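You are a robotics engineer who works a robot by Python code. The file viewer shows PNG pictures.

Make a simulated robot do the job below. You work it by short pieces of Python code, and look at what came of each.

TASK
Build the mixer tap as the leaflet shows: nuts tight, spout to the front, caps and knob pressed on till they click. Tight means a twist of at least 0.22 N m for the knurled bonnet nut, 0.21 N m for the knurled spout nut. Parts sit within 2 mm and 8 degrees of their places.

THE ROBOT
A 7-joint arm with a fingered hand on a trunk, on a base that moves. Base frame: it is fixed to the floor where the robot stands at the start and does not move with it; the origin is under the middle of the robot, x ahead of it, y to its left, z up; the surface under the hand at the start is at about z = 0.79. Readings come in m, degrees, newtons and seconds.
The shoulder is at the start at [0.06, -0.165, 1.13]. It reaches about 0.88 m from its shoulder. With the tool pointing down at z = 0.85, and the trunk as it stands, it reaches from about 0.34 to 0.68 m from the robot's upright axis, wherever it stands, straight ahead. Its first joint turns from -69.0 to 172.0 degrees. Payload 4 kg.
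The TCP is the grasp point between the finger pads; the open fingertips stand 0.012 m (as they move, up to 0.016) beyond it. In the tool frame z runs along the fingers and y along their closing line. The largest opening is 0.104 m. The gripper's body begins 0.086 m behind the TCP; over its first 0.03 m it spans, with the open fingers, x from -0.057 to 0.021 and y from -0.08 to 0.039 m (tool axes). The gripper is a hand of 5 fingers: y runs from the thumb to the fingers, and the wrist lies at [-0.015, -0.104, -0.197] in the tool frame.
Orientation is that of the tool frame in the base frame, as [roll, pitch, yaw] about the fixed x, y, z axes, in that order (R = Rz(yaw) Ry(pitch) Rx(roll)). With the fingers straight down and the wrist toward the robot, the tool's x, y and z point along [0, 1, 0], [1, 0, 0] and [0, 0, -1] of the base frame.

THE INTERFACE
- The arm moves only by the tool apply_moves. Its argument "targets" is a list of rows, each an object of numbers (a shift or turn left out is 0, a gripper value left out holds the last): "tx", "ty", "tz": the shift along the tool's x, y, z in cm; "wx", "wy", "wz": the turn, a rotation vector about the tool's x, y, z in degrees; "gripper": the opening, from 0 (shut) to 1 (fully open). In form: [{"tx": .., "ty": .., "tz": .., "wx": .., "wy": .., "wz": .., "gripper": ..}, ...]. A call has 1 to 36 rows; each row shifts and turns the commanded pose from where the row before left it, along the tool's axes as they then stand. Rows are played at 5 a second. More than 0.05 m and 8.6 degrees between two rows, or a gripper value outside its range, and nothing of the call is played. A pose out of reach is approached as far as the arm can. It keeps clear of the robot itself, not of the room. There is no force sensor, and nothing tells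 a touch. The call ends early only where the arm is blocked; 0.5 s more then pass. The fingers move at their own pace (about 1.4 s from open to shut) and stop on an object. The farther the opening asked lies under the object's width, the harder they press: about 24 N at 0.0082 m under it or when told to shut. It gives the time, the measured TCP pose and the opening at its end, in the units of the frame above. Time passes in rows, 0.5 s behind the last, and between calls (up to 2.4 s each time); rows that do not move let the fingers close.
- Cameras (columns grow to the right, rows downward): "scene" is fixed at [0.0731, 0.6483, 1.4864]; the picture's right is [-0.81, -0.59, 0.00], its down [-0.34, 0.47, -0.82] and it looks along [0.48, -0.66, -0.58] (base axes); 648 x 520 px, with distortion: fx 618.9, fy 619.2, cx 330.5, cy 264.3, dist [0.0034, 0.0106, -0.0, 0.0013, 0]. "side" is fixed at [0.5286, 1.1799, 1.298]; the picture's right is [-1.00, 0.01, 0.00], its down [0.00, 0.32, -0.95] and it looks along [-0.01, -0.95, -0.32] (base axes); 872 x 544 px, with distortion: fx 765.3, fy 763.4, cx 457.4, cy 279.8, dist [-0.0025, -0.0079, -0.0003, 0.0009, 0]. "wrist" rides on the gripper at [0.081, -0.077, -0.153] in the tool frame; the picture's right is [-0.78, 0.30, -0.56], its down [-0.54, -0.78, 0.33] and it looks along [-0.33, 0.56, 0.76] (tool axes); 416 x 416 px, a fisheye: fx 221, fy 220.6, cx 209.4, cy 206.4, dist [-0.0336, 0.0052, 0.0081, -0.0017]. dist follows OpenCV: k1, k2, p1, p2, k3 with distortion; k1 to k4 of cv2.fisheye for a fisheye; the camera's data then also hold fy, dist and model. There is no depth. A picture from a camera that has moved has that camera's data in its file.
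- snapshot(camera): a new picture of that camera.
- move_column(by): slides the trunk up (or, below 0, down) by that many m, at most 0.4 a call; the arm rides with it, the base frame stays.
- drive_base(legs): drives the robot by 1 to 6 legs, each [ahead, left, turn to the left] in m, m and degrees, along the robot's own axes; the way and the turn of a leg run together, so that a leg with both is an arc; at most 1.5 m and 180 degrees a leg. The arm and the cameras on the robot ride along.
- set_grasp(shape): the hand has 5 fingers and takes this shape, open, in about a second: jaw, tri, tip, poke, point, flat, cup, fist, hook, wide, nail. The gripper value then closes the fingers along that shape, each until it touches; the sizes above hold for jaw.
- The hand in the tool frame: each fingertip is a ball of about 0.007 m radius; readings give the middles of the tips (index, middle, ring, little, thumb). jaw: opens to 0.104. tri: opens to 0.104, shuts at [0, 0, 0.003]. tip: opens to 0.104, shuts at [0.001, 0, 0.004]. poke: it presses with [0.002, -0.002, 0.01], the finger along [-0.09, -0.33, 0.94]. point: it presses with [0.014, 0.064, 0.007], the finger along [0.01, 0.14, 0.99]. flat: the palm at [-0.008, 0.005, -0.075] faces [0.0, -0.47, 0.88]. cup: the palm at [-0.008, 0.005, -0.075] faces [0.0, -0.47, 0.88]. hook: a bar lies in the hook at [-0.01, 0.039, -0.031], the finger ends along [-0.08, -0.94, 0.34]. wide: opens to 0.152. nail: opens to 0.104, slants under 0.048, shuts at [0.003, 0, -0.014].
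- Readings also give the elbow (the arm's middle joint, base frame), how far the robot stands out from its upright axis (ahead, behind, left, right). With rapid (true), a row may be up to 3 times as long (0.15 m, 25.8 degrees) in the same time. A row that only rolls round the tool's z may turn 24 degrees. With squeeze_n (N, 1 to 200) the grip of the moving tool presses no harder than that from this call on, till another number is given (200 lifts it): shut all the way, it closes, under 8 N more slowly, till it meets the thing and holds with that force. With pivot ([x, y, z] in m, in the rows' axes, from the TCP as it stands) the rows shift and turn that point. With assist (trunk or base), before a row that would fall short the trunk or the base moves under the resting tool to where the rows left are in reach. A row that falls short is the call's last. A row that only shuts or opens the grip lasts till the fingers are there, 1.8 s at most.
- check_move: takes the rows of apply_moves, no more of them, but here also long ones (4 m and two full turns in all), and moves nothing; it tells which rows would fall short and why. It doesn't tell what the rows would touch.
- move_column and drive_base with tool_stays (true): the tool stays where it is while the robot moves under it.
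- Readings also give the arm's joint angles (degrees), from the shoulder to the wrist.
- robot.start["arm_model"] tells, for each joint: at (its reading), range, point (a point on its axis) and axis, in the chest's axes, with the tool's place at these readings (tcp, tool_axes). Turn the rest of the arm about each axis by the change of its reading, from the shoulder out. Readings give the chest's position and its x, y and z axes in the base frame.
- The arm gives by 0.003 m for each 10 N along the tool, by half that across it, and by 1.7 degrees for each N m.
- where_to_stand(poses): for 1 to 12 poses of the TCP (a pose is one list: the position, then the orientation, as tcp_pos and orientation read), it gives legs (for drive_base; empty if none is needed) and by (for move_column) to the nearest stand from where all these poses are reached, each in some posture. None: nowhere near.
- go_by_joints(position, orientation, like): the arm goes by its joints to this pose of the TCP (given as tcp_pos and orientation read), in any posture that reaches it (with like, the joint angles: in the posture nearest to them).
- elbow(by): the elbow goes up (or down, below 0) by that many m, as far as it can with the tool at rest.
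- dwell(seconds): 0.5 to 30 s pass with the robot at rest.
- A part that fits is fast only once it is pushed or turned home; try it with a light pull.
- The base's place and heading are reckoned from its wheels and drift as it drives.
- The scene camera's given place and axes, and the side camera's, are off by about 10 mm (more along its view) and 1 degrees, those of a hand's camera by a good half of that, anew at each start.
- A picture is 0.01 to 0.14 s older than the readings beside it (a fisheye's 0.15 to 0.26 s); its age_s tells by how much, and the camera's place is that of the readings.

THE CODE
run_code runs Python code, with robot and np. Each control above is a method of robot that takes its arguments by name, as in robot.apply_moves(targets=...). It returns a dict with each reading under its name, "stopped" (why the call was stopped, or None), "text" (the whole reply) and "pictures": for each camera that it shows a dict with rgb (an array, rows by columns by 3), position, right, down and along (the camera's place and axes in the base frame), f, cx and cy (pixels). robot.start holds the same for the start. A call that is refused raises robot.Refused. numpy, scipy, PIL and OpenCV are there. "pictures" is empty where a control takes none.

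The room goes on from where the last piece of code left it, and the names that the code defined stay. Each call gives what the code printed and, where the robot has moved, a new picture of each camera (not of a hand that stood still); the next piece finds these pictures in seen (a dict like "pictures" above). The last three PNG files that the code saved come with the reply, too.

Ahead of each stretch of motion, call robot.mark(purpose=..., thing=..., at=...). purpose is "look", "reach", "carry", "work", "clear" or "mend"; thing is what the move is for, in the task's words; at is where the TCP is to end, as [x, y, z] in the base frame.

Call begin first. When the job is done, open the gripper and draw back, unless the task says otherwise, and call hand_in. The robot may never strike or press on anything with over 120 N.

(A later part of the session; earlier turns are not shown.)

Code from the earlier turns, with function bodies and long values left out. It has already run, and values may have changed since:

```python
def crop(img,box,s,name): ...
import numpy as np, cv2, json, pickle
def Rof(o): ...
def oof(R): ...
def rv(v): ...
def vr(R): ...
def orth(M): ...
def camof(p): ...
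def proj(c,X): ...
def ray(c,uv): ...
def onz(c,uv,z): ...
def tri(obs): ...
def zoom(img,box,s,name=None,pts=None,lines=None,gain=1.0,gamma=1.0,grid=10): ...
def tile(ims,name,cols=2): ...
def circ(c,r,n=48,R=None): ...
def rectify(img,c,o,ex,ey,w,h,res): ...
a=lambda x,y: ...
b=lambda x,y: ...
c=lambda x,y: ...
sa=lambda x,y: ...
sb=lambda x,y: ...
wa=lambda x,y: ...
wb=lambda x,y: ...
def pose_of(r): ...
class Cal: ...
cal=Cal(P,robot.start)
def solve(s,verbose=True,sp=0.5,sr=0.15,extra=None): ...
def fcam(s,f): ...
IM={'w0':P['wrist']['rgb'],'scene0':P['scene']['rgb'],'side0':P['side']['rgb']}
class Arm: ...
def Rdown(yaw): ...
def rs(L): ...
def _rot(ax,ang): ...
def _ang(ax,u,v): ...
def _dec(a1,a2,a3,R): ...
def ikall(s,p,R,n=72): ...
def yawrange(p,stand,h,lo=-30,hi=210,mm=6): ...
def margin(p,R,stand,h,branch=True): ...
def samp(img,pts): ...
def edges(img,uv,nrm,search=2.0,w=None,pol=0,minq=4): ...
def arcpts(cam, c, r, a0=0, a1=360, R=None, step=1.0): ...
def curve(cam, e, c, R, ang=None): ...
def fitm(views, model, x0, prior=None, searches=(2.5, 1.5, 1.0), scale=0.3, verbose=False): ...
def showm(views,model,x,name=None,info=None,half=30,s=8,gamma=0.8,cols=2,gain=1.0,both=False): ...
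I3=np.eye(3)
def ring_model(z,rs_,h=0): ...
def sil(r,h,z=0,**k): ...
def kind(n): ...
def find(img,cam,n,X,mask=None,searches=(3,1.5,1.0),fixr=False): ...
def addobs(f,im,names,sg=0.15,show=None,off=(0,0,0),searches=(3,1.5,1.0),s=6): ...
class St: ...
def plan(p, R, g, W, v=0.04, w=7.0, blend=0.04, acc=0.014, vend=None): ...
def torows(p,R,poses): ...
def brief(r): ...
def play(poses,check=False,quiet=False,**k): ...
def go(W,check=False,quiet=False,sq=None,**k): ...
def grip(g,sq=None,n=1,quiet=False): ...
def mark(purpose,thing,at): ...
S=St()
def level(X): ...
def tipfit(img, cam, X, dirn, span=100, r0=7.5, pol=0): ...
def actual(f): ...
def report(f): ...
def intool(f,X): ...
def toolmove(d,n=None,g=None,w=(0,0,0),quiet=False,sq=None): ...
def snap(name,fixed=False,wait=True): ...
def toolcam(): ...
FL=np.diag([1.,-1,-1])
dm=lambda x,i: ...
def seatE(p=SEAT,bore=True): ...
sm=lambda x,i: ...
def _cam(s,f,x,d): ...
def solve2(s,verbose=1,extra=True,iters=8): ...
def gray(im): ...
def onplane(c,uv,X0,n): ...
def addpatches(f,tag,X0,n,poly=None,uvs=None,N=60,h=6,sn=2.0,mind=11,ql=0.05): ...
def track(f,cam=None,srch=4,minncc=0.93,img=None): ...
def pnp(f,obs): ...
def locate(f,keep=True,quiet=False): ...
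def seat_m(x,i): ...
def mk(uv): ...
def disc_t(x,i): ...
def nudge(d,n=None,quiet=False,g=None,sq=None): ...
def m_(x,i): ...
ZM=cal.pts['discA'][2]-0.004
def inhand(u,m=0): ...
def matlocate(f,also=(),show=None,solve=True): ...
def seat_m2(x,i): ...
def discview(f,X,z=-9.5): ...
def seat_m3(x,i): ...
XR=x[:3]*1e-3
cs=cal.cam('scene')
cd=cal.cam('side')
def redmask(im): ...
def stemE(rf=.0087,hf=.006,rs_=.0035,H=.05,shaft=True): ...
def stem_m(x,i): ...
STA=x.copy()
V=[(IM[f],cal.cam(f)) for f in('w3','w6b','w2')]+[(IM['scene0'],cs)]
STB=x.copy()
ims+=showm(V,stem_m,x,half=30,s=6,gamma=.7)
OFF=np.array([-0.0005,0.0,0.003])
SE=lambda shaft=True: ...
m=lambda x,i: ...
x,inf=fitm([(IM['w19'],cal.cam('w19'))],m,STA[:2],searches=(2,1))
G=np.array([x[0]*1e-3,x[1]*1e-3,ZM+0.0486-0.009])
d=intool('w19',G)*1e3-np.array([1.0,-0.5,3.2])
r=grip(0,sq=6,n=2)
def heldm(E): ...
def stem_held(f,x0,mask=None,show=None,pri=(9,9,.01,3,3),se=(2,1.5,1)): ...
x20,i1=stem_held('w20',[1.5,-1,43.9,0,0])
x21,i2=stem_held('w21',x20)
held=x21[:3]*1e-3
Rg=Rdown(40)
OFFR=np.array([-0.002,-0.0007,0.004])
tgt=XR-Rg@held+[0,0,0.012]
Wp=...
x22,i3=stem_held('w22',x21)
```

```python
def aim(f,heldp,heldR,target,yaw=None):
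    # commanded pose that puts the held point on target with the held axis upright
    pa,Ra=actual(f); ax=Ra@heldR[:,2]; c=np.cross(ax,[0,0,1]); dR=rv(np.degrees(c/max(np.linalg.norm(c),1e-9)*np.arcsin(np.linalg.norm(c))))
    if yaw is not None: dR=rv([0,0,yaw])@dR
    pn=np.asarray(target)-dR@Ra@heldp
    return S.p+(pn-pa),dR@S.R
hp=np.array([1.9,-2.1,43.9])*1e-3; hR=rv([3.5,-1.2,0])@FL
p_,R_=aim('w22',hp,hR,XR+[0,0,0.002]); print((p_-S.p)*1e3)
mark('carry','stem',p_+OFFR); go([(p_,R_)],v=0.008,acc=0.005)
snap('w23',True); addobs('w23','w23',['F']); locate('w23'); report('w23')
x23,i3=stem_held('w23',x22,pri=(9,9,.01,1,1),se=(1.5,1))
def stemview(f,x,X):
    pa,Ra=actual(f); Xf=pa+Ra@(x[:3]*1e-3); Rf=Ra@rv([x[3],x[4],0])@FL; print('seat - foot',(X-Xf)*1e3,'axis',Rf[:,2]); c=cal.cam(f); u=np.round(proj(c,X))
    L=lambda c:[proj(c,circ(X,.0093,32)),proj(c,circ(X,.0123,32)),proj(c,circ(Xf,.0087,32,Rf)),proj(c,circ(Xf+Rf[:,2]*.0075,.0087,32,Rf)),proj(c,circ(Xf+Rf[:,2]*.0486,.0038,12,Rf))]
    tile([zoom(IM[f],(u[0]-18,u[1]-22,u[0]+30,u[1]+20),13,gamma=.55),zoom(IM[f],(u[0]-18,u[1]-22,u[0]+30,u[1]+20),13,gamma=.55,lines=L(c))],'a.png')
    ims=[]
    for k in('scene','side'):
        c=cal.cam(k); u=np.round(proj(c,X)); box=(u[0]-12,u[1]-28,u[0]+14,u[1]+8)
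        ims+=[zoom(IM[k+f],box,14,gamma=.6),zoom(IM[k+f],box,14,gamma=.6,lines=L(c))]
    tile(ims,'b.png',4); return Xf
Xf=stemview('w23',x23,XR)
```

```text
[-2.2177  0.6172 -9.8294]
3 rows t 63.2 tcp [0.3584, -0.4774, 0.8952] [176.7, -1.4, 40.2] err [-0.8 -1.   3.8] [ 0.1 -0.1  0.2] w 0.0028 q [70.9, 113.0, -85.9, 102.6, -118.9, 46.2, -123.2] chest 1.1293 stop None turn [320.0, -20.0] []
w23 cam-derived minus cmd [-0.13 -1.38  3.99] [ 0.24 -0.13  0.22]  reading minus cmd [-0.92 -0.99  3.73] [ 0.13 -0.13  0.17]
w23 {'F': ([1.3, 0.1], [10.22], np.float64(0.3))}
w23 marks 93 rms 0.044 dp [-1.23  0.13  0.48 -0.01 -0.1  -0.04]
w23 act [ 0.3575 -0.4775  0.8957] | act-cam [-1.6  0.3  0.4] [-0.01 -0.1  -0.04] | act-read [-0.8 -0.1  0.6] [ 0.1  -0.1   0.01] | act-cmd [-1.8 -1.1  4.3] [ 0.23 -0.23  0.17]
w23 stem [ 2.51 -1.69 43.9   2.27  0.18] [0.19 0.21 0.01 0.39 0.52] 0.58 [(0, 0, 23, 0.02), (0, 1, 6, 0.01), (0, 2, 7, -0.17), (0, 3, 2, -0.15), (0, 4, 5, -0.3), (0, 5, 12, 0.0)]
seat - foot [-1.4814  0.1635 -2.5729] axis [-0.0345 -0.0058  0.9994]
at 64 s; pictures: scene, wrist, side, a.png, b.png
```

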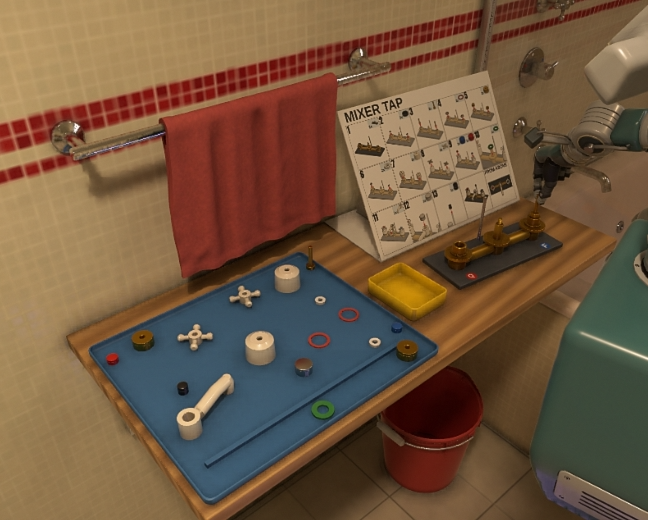

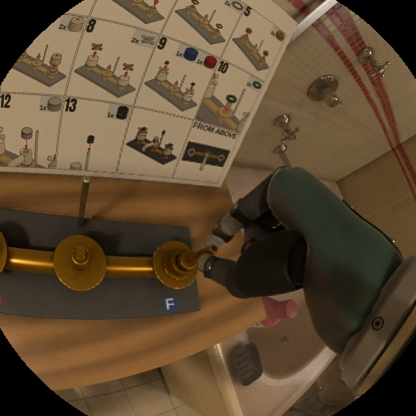

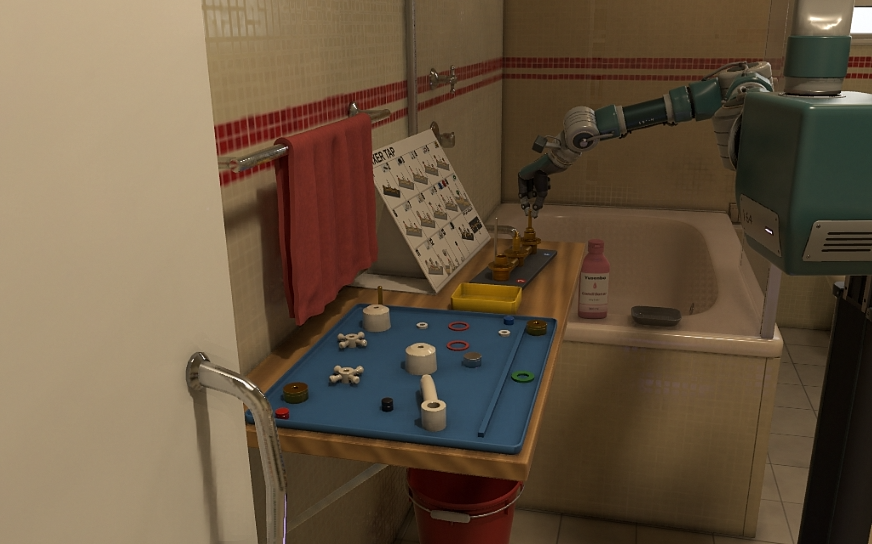

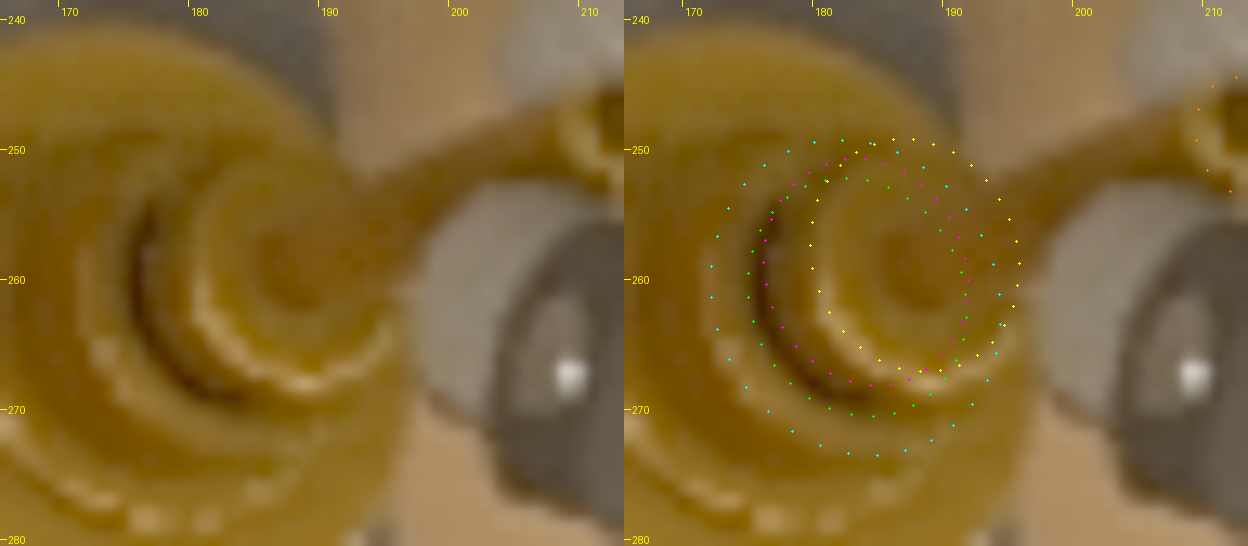

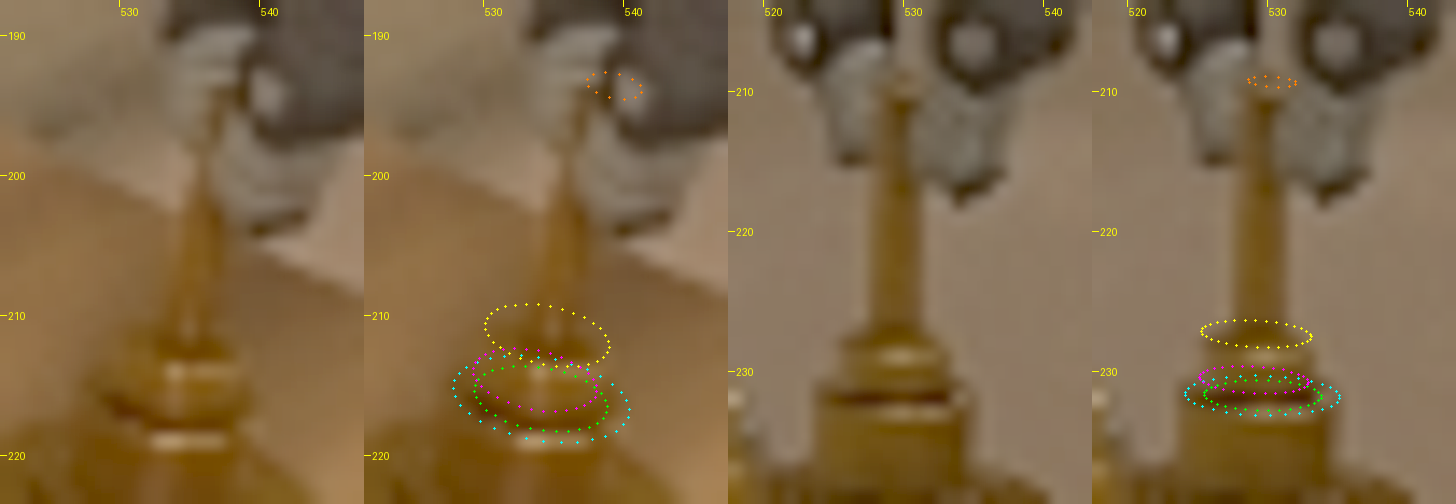

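```python
src=open('lib6.py').read()
src=src.replace("    if w is None and pol==0: m=np.linalg.norm(g,axis=2)\n","    if pol in(2,-2): m=-np.sign(pol)*gaussian_filter1d(pr@np.array([.4,.4,.2]),5,axis=1,order=2)*64\n    elif w is None and pol==0: m=np.linalg.norm(g,axis=2)\n")
open('lib6.py','w').write(src); exec(src)
def stem_ridge(f,x0,pri=(9,9,.01,.01,.01)):
    E=[dict(r=.0082,z=.0072,a=(-40,110),pol=2,q=4)]
    V=[(IM[f],toolcam())]; x,inf=fitm(V,heldm(E),x0,prior=pri,searches=(2,1.2,1)); print(f,'ridge',x.round(2),inf['sd'].round(2),round(inf['rms'],2),inf['per'])
    return x,showm(V,heldm(E),x,None,half=16,s=14,gamma=.6)
ims=[]
for f,x0 in(('w20',x20),('w21',x21),('w22',[1.3,-1.8,43.9,3.5,-1.5]),('w23',[1.3,-1.8,43.9,3.5,-1.5])):
    x,i=stem_ridge(f,x0); ims+=i
x23r=x.copy()
def boss_ridge(f,X):
    E=[dict(r=.0123,z=-.0003,a=(-40,100),pol=2,q=2)]
    m=lambda x,i:(np.array([x[0]*1e-3,x[1]*1e-3,X[2]]),I3,E); V=[(IM[f],cal.cam(f))]
    x,inf=fitm(V,m,X[:2]*1e3,searches=(1.5,1)); print(f,'boss',(x-X[:2]*1e3).round(2),inf['sd'].round(2),inf['per']); return showm(V,m,x,None,half=16,s=14,gamma=.6)
for f in('w15','w22','w23'): ims+=boss_ridge(f,XR)
tile(ims,'c.png',4)
Xf=stemview('w23',x23r,XR)
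```

```text
w20 ridge [ 1.34 -1.64 43.9   2.3  -0.64] [0.2  0.15 0.01 0.01 0.01] 0.16 [(0, 0, 22, 0.06)]
w21 ridge [ 1.25 -2.2  43.9   3.27 -1.81] [0.22 0.16 0.01 0.01 0.01] 0.19 [(0, 0, 21, 0.02)]
w22 ridge [ 1.25 -2.65 43.9   3.5  -1.5 ] [0.23 0.17 0.01 0.01 0.01] 0.3 [(0, 0, 22, -0.0)]
w23 ridge [ 1.26 -2.76 43.9   3.5  -1.5 ] [0.2  0.15 0.01 0.01 0.01] 0.18 [(0, 0, 22, 0.01)]
w15 boss [ 0.11 -0.6 ] [0.43 0.24] [(0, 0, 29, -0.05)]
w22 boss [ 0.21 -1.88] [0.33 0.2 ] [(0, 0, 25, -0.15)]
w23 boss [ 1.17 -0.41] [0.28 0.19] [(0, 0, 28, -0.03)]
seat - foot [ 0.1658  0.1547 -2.4778] axis [ 0.0018 -0.0033  1.    ]
at 64 s; pictures: c.png, a.png, b.png
```

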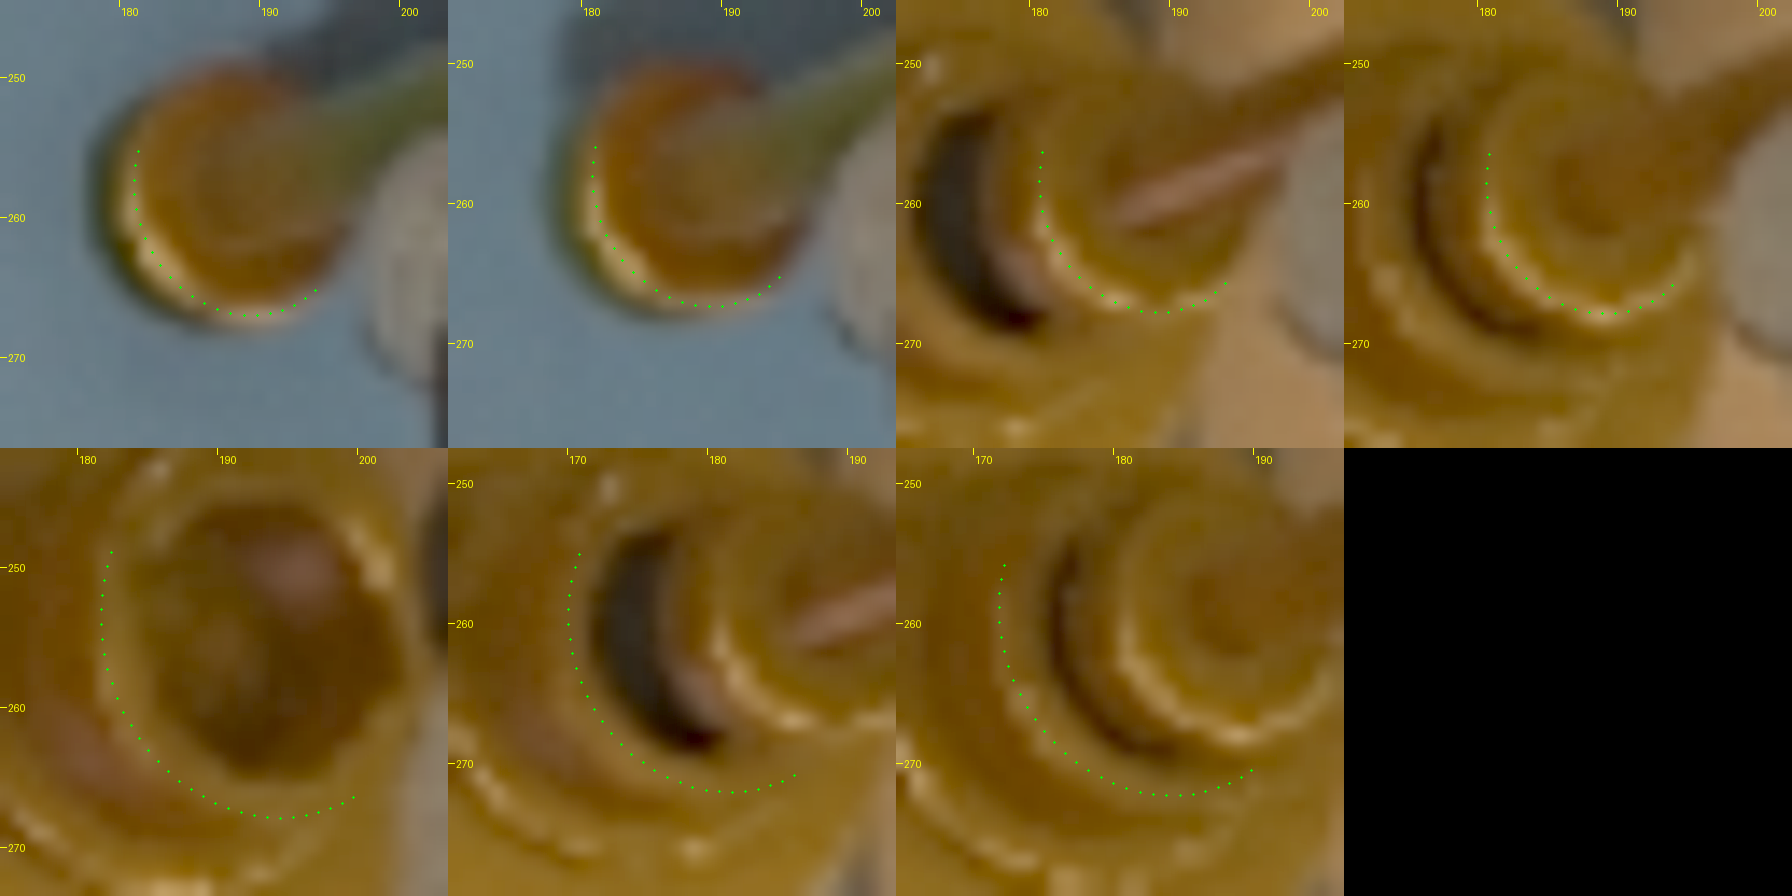

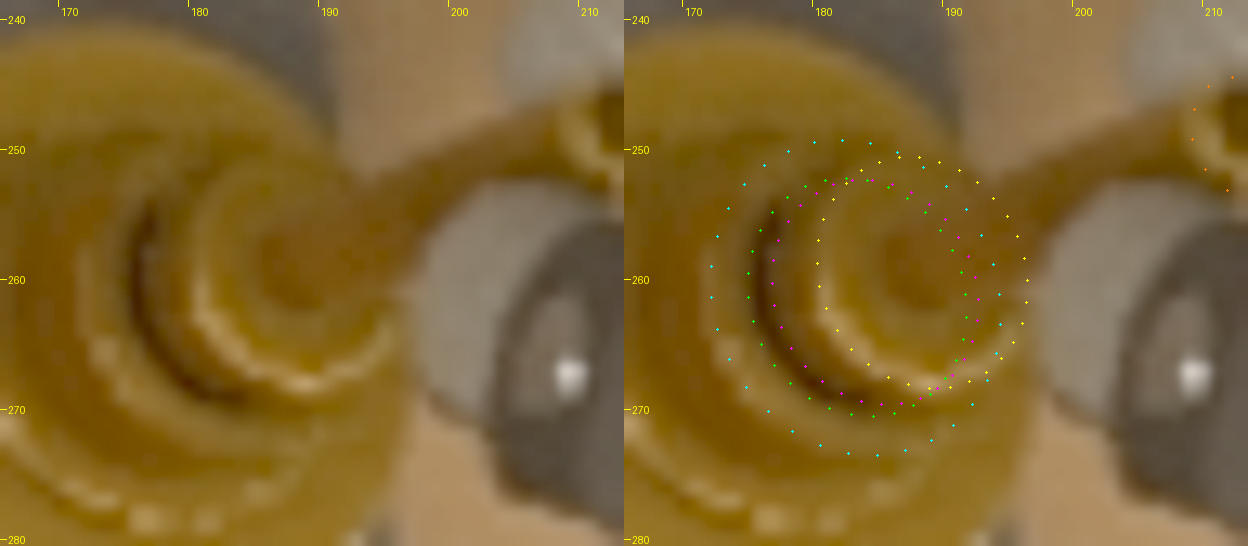

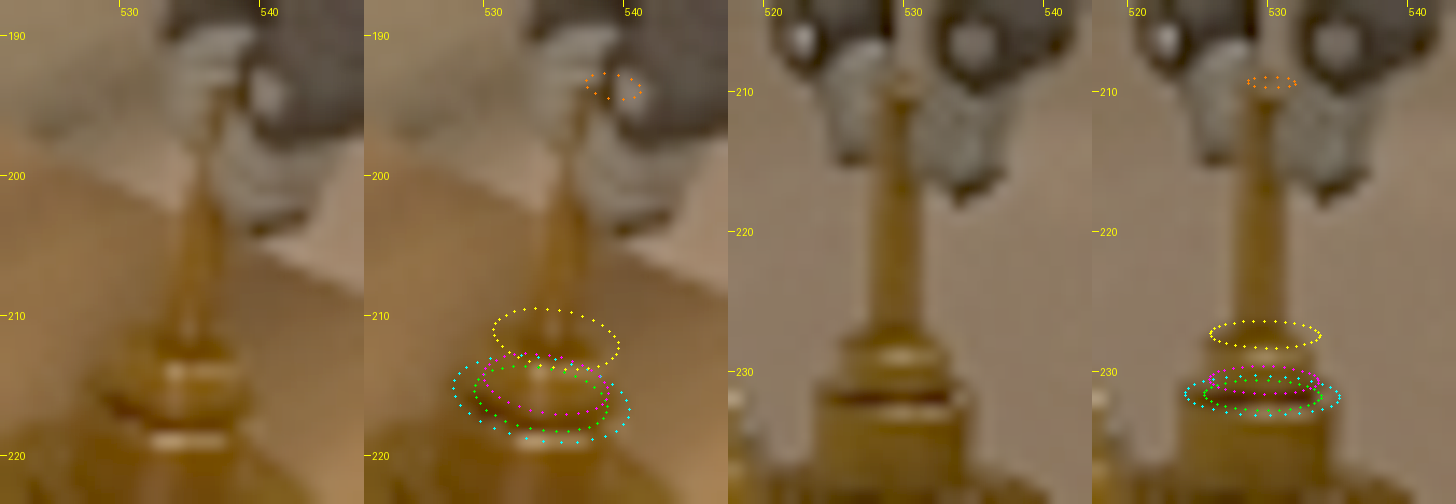

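```python
mark('carry','stem',actual('w23')[0]+[0,0,-0.012])
d=np.array([-0.1,0.3,0])*1e-3
play([(S.p+d+[0,0,-z*1e-3],S.R,0) for z in(1.5,3.5,6,9,11.8)])
snap('w24',True); addobs('w24','w24',['F']); locate('w24'); report('w24')
x24,i=stem_ridge('w24',x23r); Xf=stemview('w24',x24,XR)
```

```text
5 rows t 64.9 tcp [0.3569, -0.4764, 0.8856] [176.6, -1.5, 40.1] err [-2.2 -0.3  6. ] [ 0.1 -0.3  0.1] w 0.0043 q [70.4, 112.4, -87.5, 102.4, -120.5, 44.5, -121.4] chest 1.1289 stop None turn [320.0, -20.0] []
w24 cam-derived minus cmd [-0.53 -1.83  4.72] [ 0.23 -0.25  0.3 ]  reading minus cmd [-2.22 -0.49  5.83] [ 0.12 -0.27  0.06]
w24 {'F': ([-0.1, -0.2], [10.35], np.float64(0.24))}
w24 marks 91 rms 0.043 dp [-0.06  0.2  -0.34 -0.06 -0.05 -0.11]
w24 act [ 0.3577 -0.4771  0.8845] | act-cam [-0.9  0.9  0.2] [-0.06 -0.05 -0.11] | act-read [ 0.8 -0.5 -0.9] [ 0.04 -0.04  0.13] | act-cmd [-1.4 -1.   4.9] [ 0.16 -0.31  0.19]
w24 ridge [ 1.33 -2.09 43.9   3.5  -1.5 ] [0.26 0.16 0.01 0.01 0.01] 0.12 [(0, 0, 20, 0.05)]
seat - foot [-0.5947  0.2759  8.6912] axis [ 0.0005 -0.0021  1.    ]
at 65 s; pictures: scene, wrist, side, a.png, b.png
```

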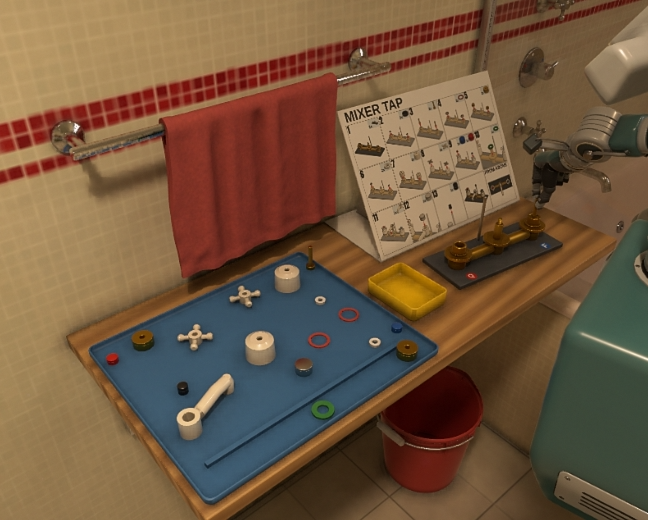

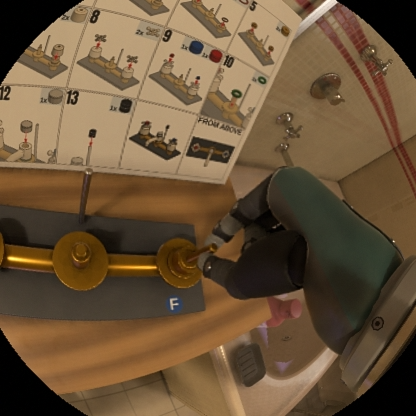

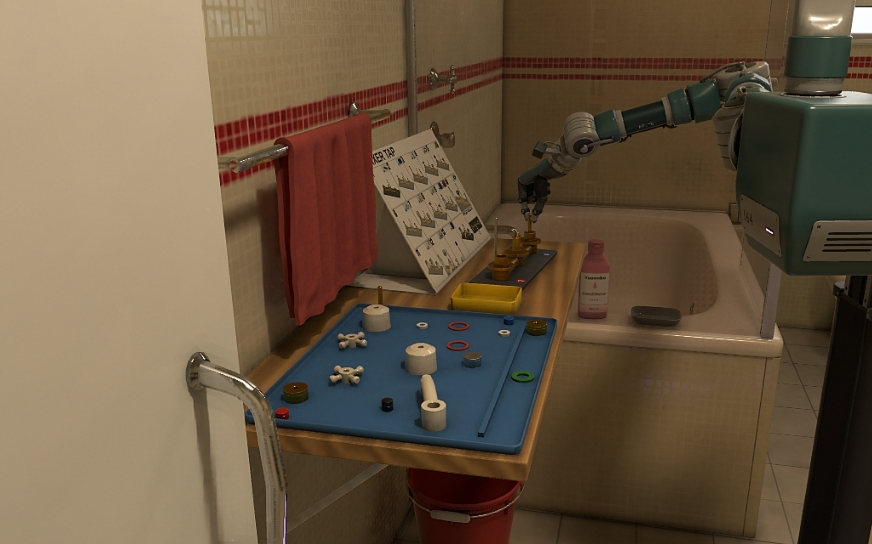

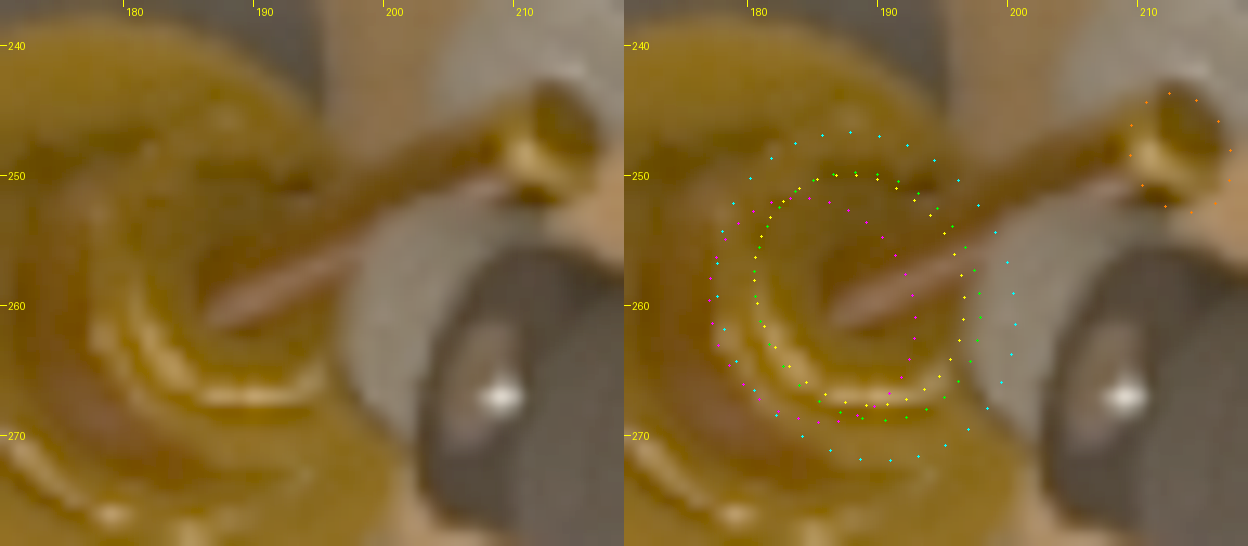

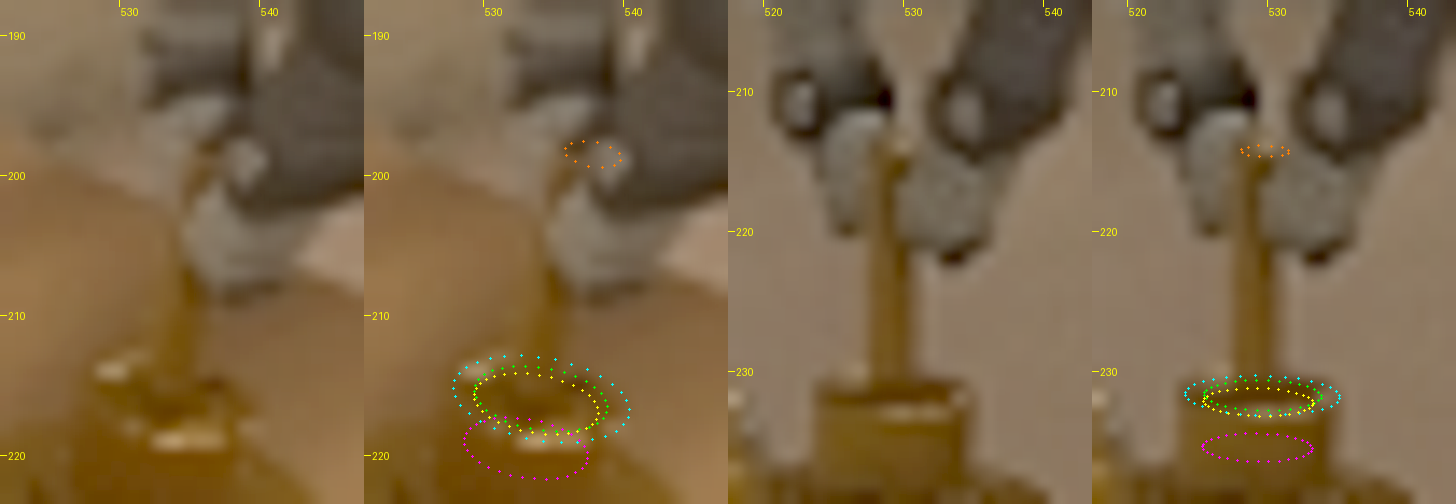

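```python
mark('clear','stem',actual('w24')[0]+[0,0,0.05])
grip(0.2)
snap('w25',True); addobs('w25','w25',['F']); locate('w25')
Rg=Rdown(12)@rv([0,18,0]); G=np.array([STB[0]*1e-3,STB[1]*1e-3,ZM+0.0486-0.010]); tgt=G-Rg@np.array([0.0008,-0.0003,0.0032])
hov=tgt-Rg@np.array([0.004,0,0.022])
print(margin(tgt,Rg,(0.0167,0.164,0),1.13))
Wp=[(S.p+[0,0,0.06],),(np.array([0.40,-0.30,0.95]),Rdown(35)@rv([0,6,0])),(hov-OFF+[-0.06,0.005,0.05],Rg),(hov-OFF,Rg)]
c_=go(Wp,check=True)
if 'every row is in reach' in c_['text']:
    mark('reach','stem',hov); go(Wp)
    snap('w26',True); matlocate('w26')
    zoom(IM['w26'],(130,150,300,320),6,'b.png',gamma=.7)
    tile([zoom(IM['scenew25'],(505,175,565,240),9,gamma=.7),zoom(IM['sidew25'],(500,190,560,255),9,gamma=.7),zoom(IM['scenew26'],(265,165,375,285),5,gamma=.7),zoom(IM['sidew26'],(335,195,445,315),5,gamma=.7)],'c.png')
```

```text
1 rows t 66.9 tcp [0.3585, -0.4769, 0.8822] [176.7, -1.6, 40.3] err [-0.6 -0.8  2.6] [ 0.3 -0.3  0.3] w 0.0215 q [70.4, 112.3, -87.6, 102.4, -120.6, 44.5, -121.3] chest 1.1301 stop None turn [320.0, -20.0] []
w25 cam-derived minus cmd [ 0.65 -0.16  2.3 ] [ 0.29 -0.16  0.16]  reading minus cmd [-0.72 -0.79  2.63] [ 0.26 -0.29  0.27]
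w25 {'F': ([1.2, 0.9], [10.28], np.float64(0.26))}
w25 marks 89 rms 0.048 dp [-1.04 -0.37  0.82 -0.06 -0.07 -0.01]
(np.float64(34.86849634256734), array([  90.5556,   44.5366, -110.4489,   86.5796, -129.1315,   79.551 ,  -43.0878]))
check: every row is in reach
fingertips at the last pose, as now bent (base frame): [[0.657, -0.146, 0.852], [0.628, -0.129, 0.899], [0.61, -0.13, 0.901], [0.597, -0.132, 0.903], [0.649, -0.111, 0.853]]
19 rows t 72.4 tcp [0.6512, -0.1299, 0.8545] [-180.0, -18.0, 12.0] err [-1.8 -2.3  2.3] [0. 0. 0.] w 0.0213 q [70.3, 48.2, -77.1, 91.7, -143.5, 93.8, -54.6] chest 1.131 stop None turn [280.0, -90.0] []
w26 cam-derived minus cmd [-0.5  -3.59  3.29] [-0.01 -0.08  0.01]  reading minus cmd [-1.68 -2.11  2.65] [0. 0. 0.]
w26 {'crossB': ([-0.2, -0.1], [4.54], np.float64(0.1)), 'ringB': ([0.1, -0.1], [17.82, 13.56], np.float64(0.12)), 'shroudB': ([0.2, -0.3], [4.62], np.float64(0.19)), 'washB': ([0.4, -0.4], [9.35, 4.59], np.float64(0.11))}
w26 marks 2 rms 0.197 dp [0.3  0.29 0.07 0.   0.15 0.1 ]
w26 act [ 0.6521 -0.1302  0.8551] | act-cam [-0.4  0.9 -0.3] [0.01 0.1  0.02] | act-read [ 0.8 -0.5  0.3] [0.   0.02 0.03] | act-cmd [-0.9 -2.7  3. ] [0.   0.02 0.03]
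at 73 s; pictures: scene, wrist, side, b.png, c.png
```

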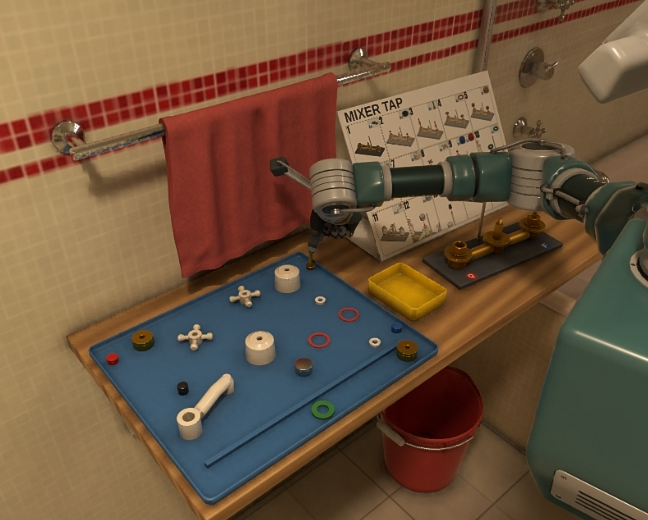

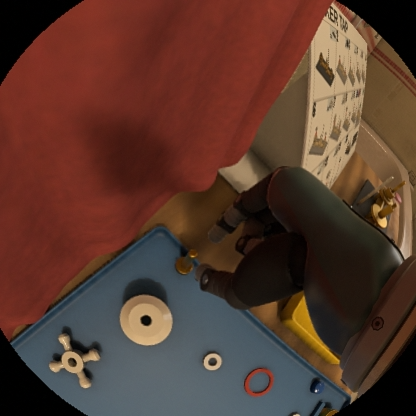

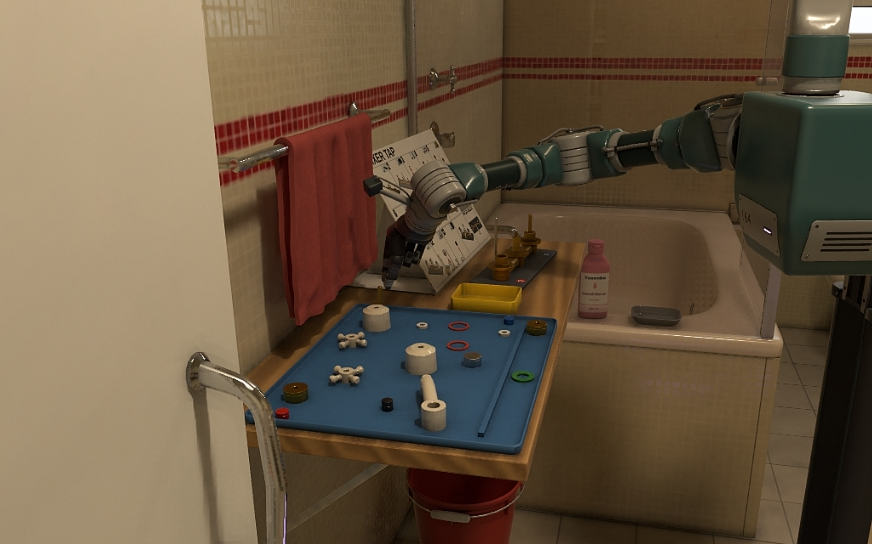

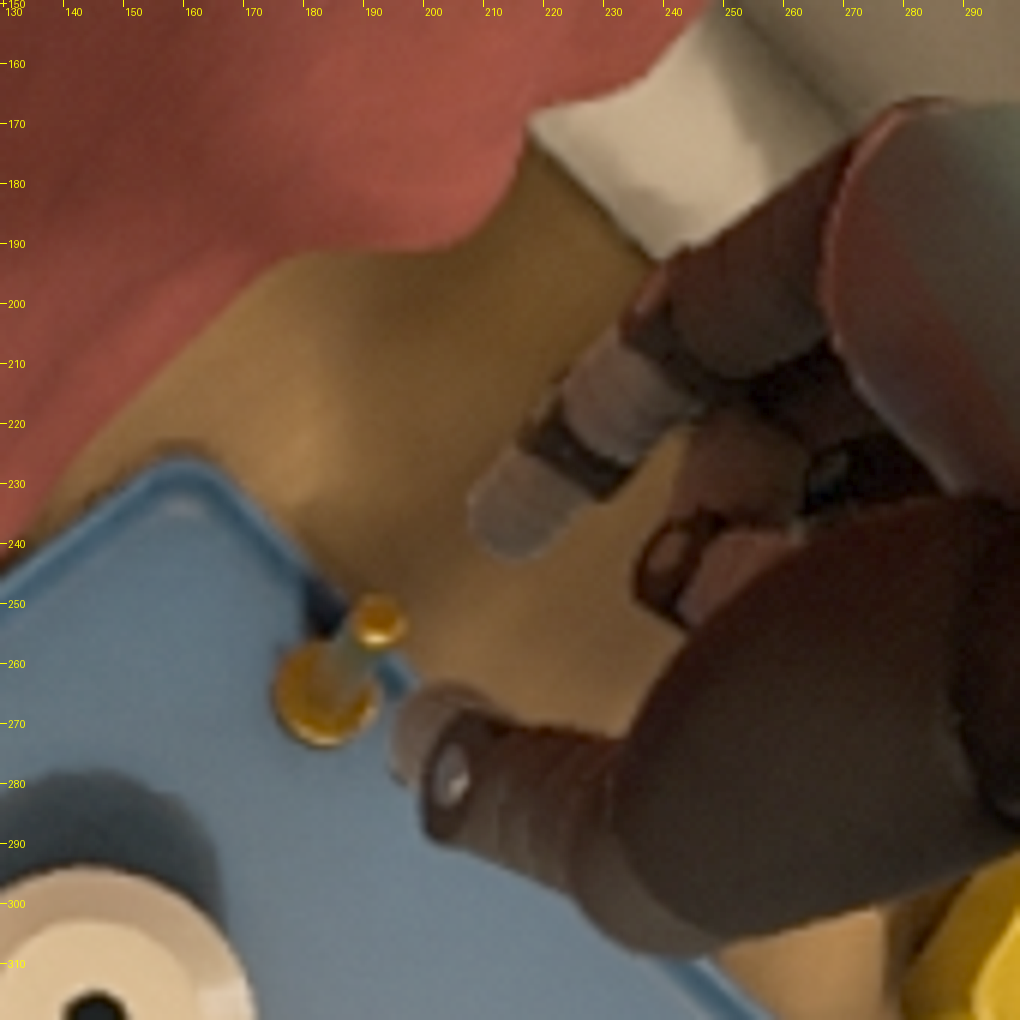

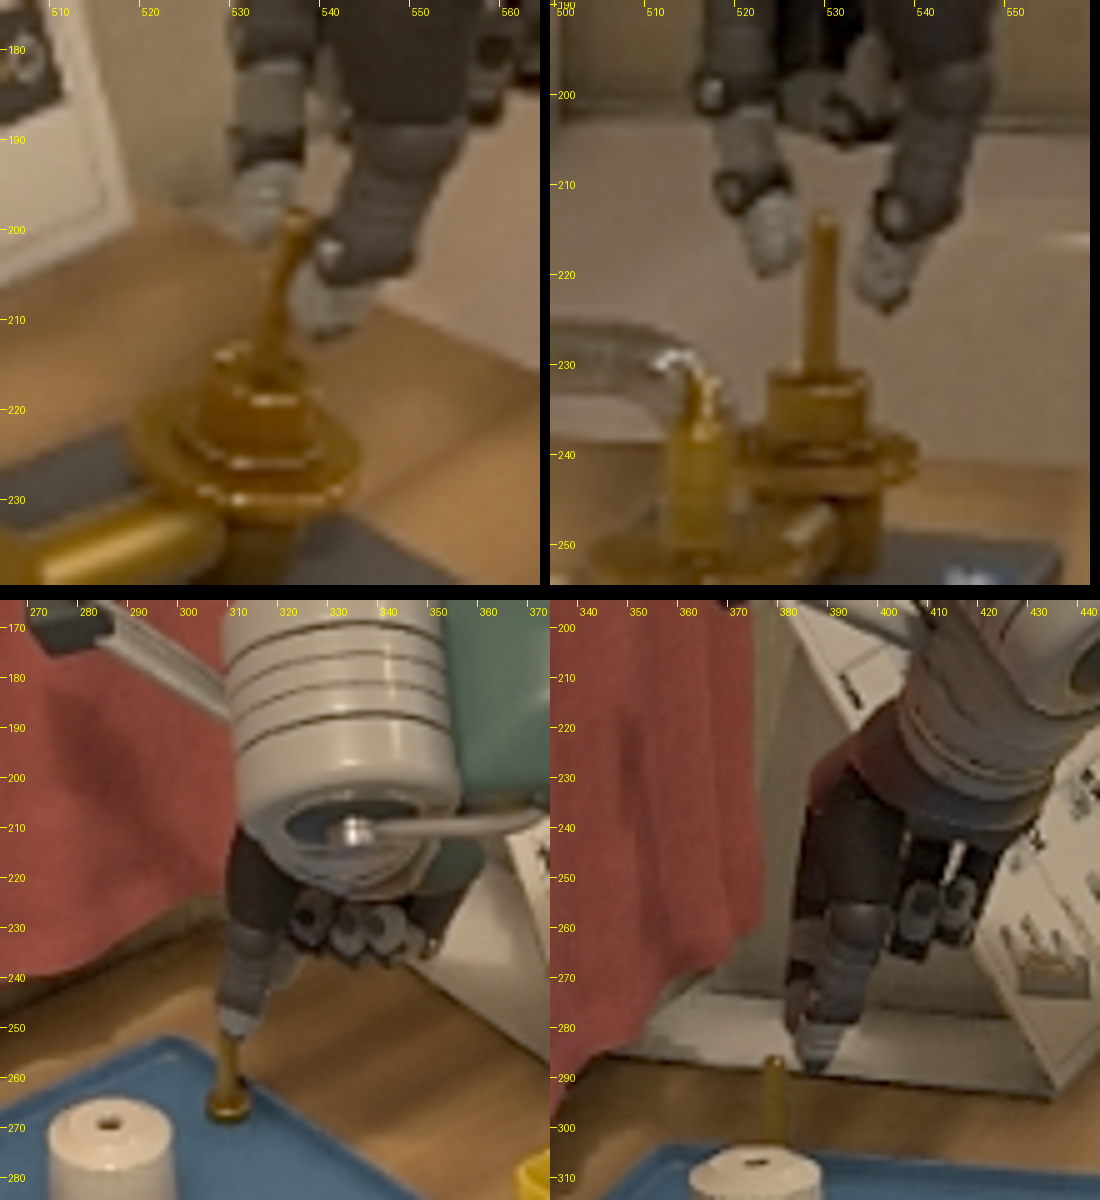

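```python
c=cal.cam('w26'); print('towel edge',onz(c,[(203,191),(214,180),(175,193),(150,218),(238,162)],0.862))
m=lambda x,i:(np.array([x[0]*1e-3,x[1]*1e-3,ZM]),I3,[SE()[k] for k in(0,1,2)]+[dict(r=.0035,z=.0486)])
x,inf=fitm([(IM['w26'],c)],m,STB[:2],searches=(2,1)); print(x,inf['rms'])
G=np.array([x[0]*1e-3,x[1]*1e-3,ZM+0.0486-0.009])
d=intool('w26',G)*1e3-np.array([1.0,-0.3,3.2]); print(d)
mark('reach','stem',actual('w26')[0]+S.R@d*1e-3)
go([(S.p+S.R@d*1e-3,)],v=0.012,acc=0.005)
r=grip(0,sq=6,n=3); print(r['fingertips'])
snap('w27'); matlocate('w27'); fb=intool('w27',[G[0],G[1],ZM])*1e3; print('foot in tool',fb)
mark('carry','stem',S.p+[-0.012,0,0.03])
go([(S.p+[0,0,0.012],),(S.p+[-0.015,0,0.03],)],v=0.012,acc=0.005)
snap('w28',True); matlocate('w28')
tile([zoom(IM[f],(175,220,245,285),9,gamma=.6) for f in('w27','w28')],'a.png')
tile([zoom(IM['scenew28'],(280,210,345,280),9,gamma=.7),zoom(IM['sidew28'],(355,250,420,320),9,gamma=.7)],'c.png')
```

```text
towel edge [[ 0.6874 -0.1711  0.862 ]
 [ 0.6855 -0.1889  0.862 ]
 [ 0.7055 -0.1531  0.862 ]
 [ 0.7079 -0.121   0.862 ]
 [ 0.677  -0.2281  0.862 ]]
[ 664.9554 -124.5587] 0.43512005271656906
[ 5.4934 -2.5728 21.467 ]
5 rows t 74.1 tcp [0.6629, -0.1244, 0.8377] [-180.0, -18.0, 12.0] err [-1.1 -1.8  4.3] [0. 0. 0.] w 0.0213 q [69.4, 45.9, -77.9, 88.0, -144.6, 91.6, -54.3] chest 1.131 stop None turn [280.0, -90.0] []
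3 rows t 76.0 tcp [0.6627, -0.1247, 0.8378] [-180.0, -18.0, 12.0] err [-1.3 -2.1  4.4] [0. 0. 0.] w 0.0045 q [69.4, 45.9, -77.9, 88.0, -144.7, 91.6, -54.3] chest 1.131 stop None turn [280.0, -90.0] []
[[0.0012, 0.0075, 0.0037], [-0.0087, -0.0032, -0.0552], [-0.0248, -0.0065, -0.0626], [-0.0357, -0.0074, -0.0679], [0.0001, -0.0129, 0.0027]]
w27 cam-derived minus cmd [-0.06 -2.69  3.35] [ 0.03 -0.12  0.13]  reading minus cmd [-1.35 -2.1   4.37] [0. 0. 0.]
w27 {'crossB': ([-0.3, 0.2], [4.65], np.float64(0.11)), 'ringB': ([-0.2, -0.2], [17.85, 13.55], np.float64(0.12)), 'shroudB': ([-0.2, -0.1], [4.72], np.float64(0.16)), 'washB': ([-0.0, -0.3], [9.45, 4.57], np.float64(0.12))}
w27 marks 0 rms 0.065 dp [ 0.02  0.03 -0.02 -0.03  0.02 -0.1 ]
w27 act [ 0.6634 -0.125   0.8373] | act-cam [-0.6  0.3  0.5] [-0.02  0.02 -0.08] | act-read [ 0.7 -0.3 -0.5] [ 0.01 -0.11  0.05] | act-cmd [-0.7 -2.4  3.8] [ 0.01 -0.11  0.05]
foot in tool [-11.8839  -0.0701  41.5552]
6 rows t 78.4 tcp [0.6474, -0.1241, 0.8667] [-180.0, -18.0, 12.0] err [-1.6 -1.5  3.3] [0. 0. 0.] w 0.0045 q [71.3, 48.3, -76.8, 93.4, -142.8, 95.8, -54.3] chest 1.131 stop None turn [260.0, -90.0] []
w28 cam-derived minus cmd [-1.1  -1.45  3.56] [ 0.1  -0.07  0.  ]  reading minus cmd [-1.65 -1.3   3.17] [0. 0. 0.]
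w28 {'crossB': ([-0.2, -0.5], [4.51], np.float64(0.12)), 'ringB': ([-0.3, -0.3], [17.85, 13.57], np.float64(0.11)), 'shroudB': ([-0.2, -0.5], [4.57], np.float64(0.07)), 'washB': ([-0.1, -0.5], [9.37, 4.61], np.float64(0.11))}
w28 marks 5 rms 0.091 dp [ 0.43  0.56  0.18 -0.07  0.07  0.06]
w28 act [ 0.648  -0.1235  0.867 ] | act-cam [ 0.1  0.5 -0. ] [-0.05  0.04  0.05] | act-read [0.6 0.4 0.4] [ 0.05 -0.03  0.06] | act-cmd [-1.  -0.9  3.5] [ 0.05 -0.03  0.06]
at 79 s; pictures: scene, wrist, side, a.png, c.png
```

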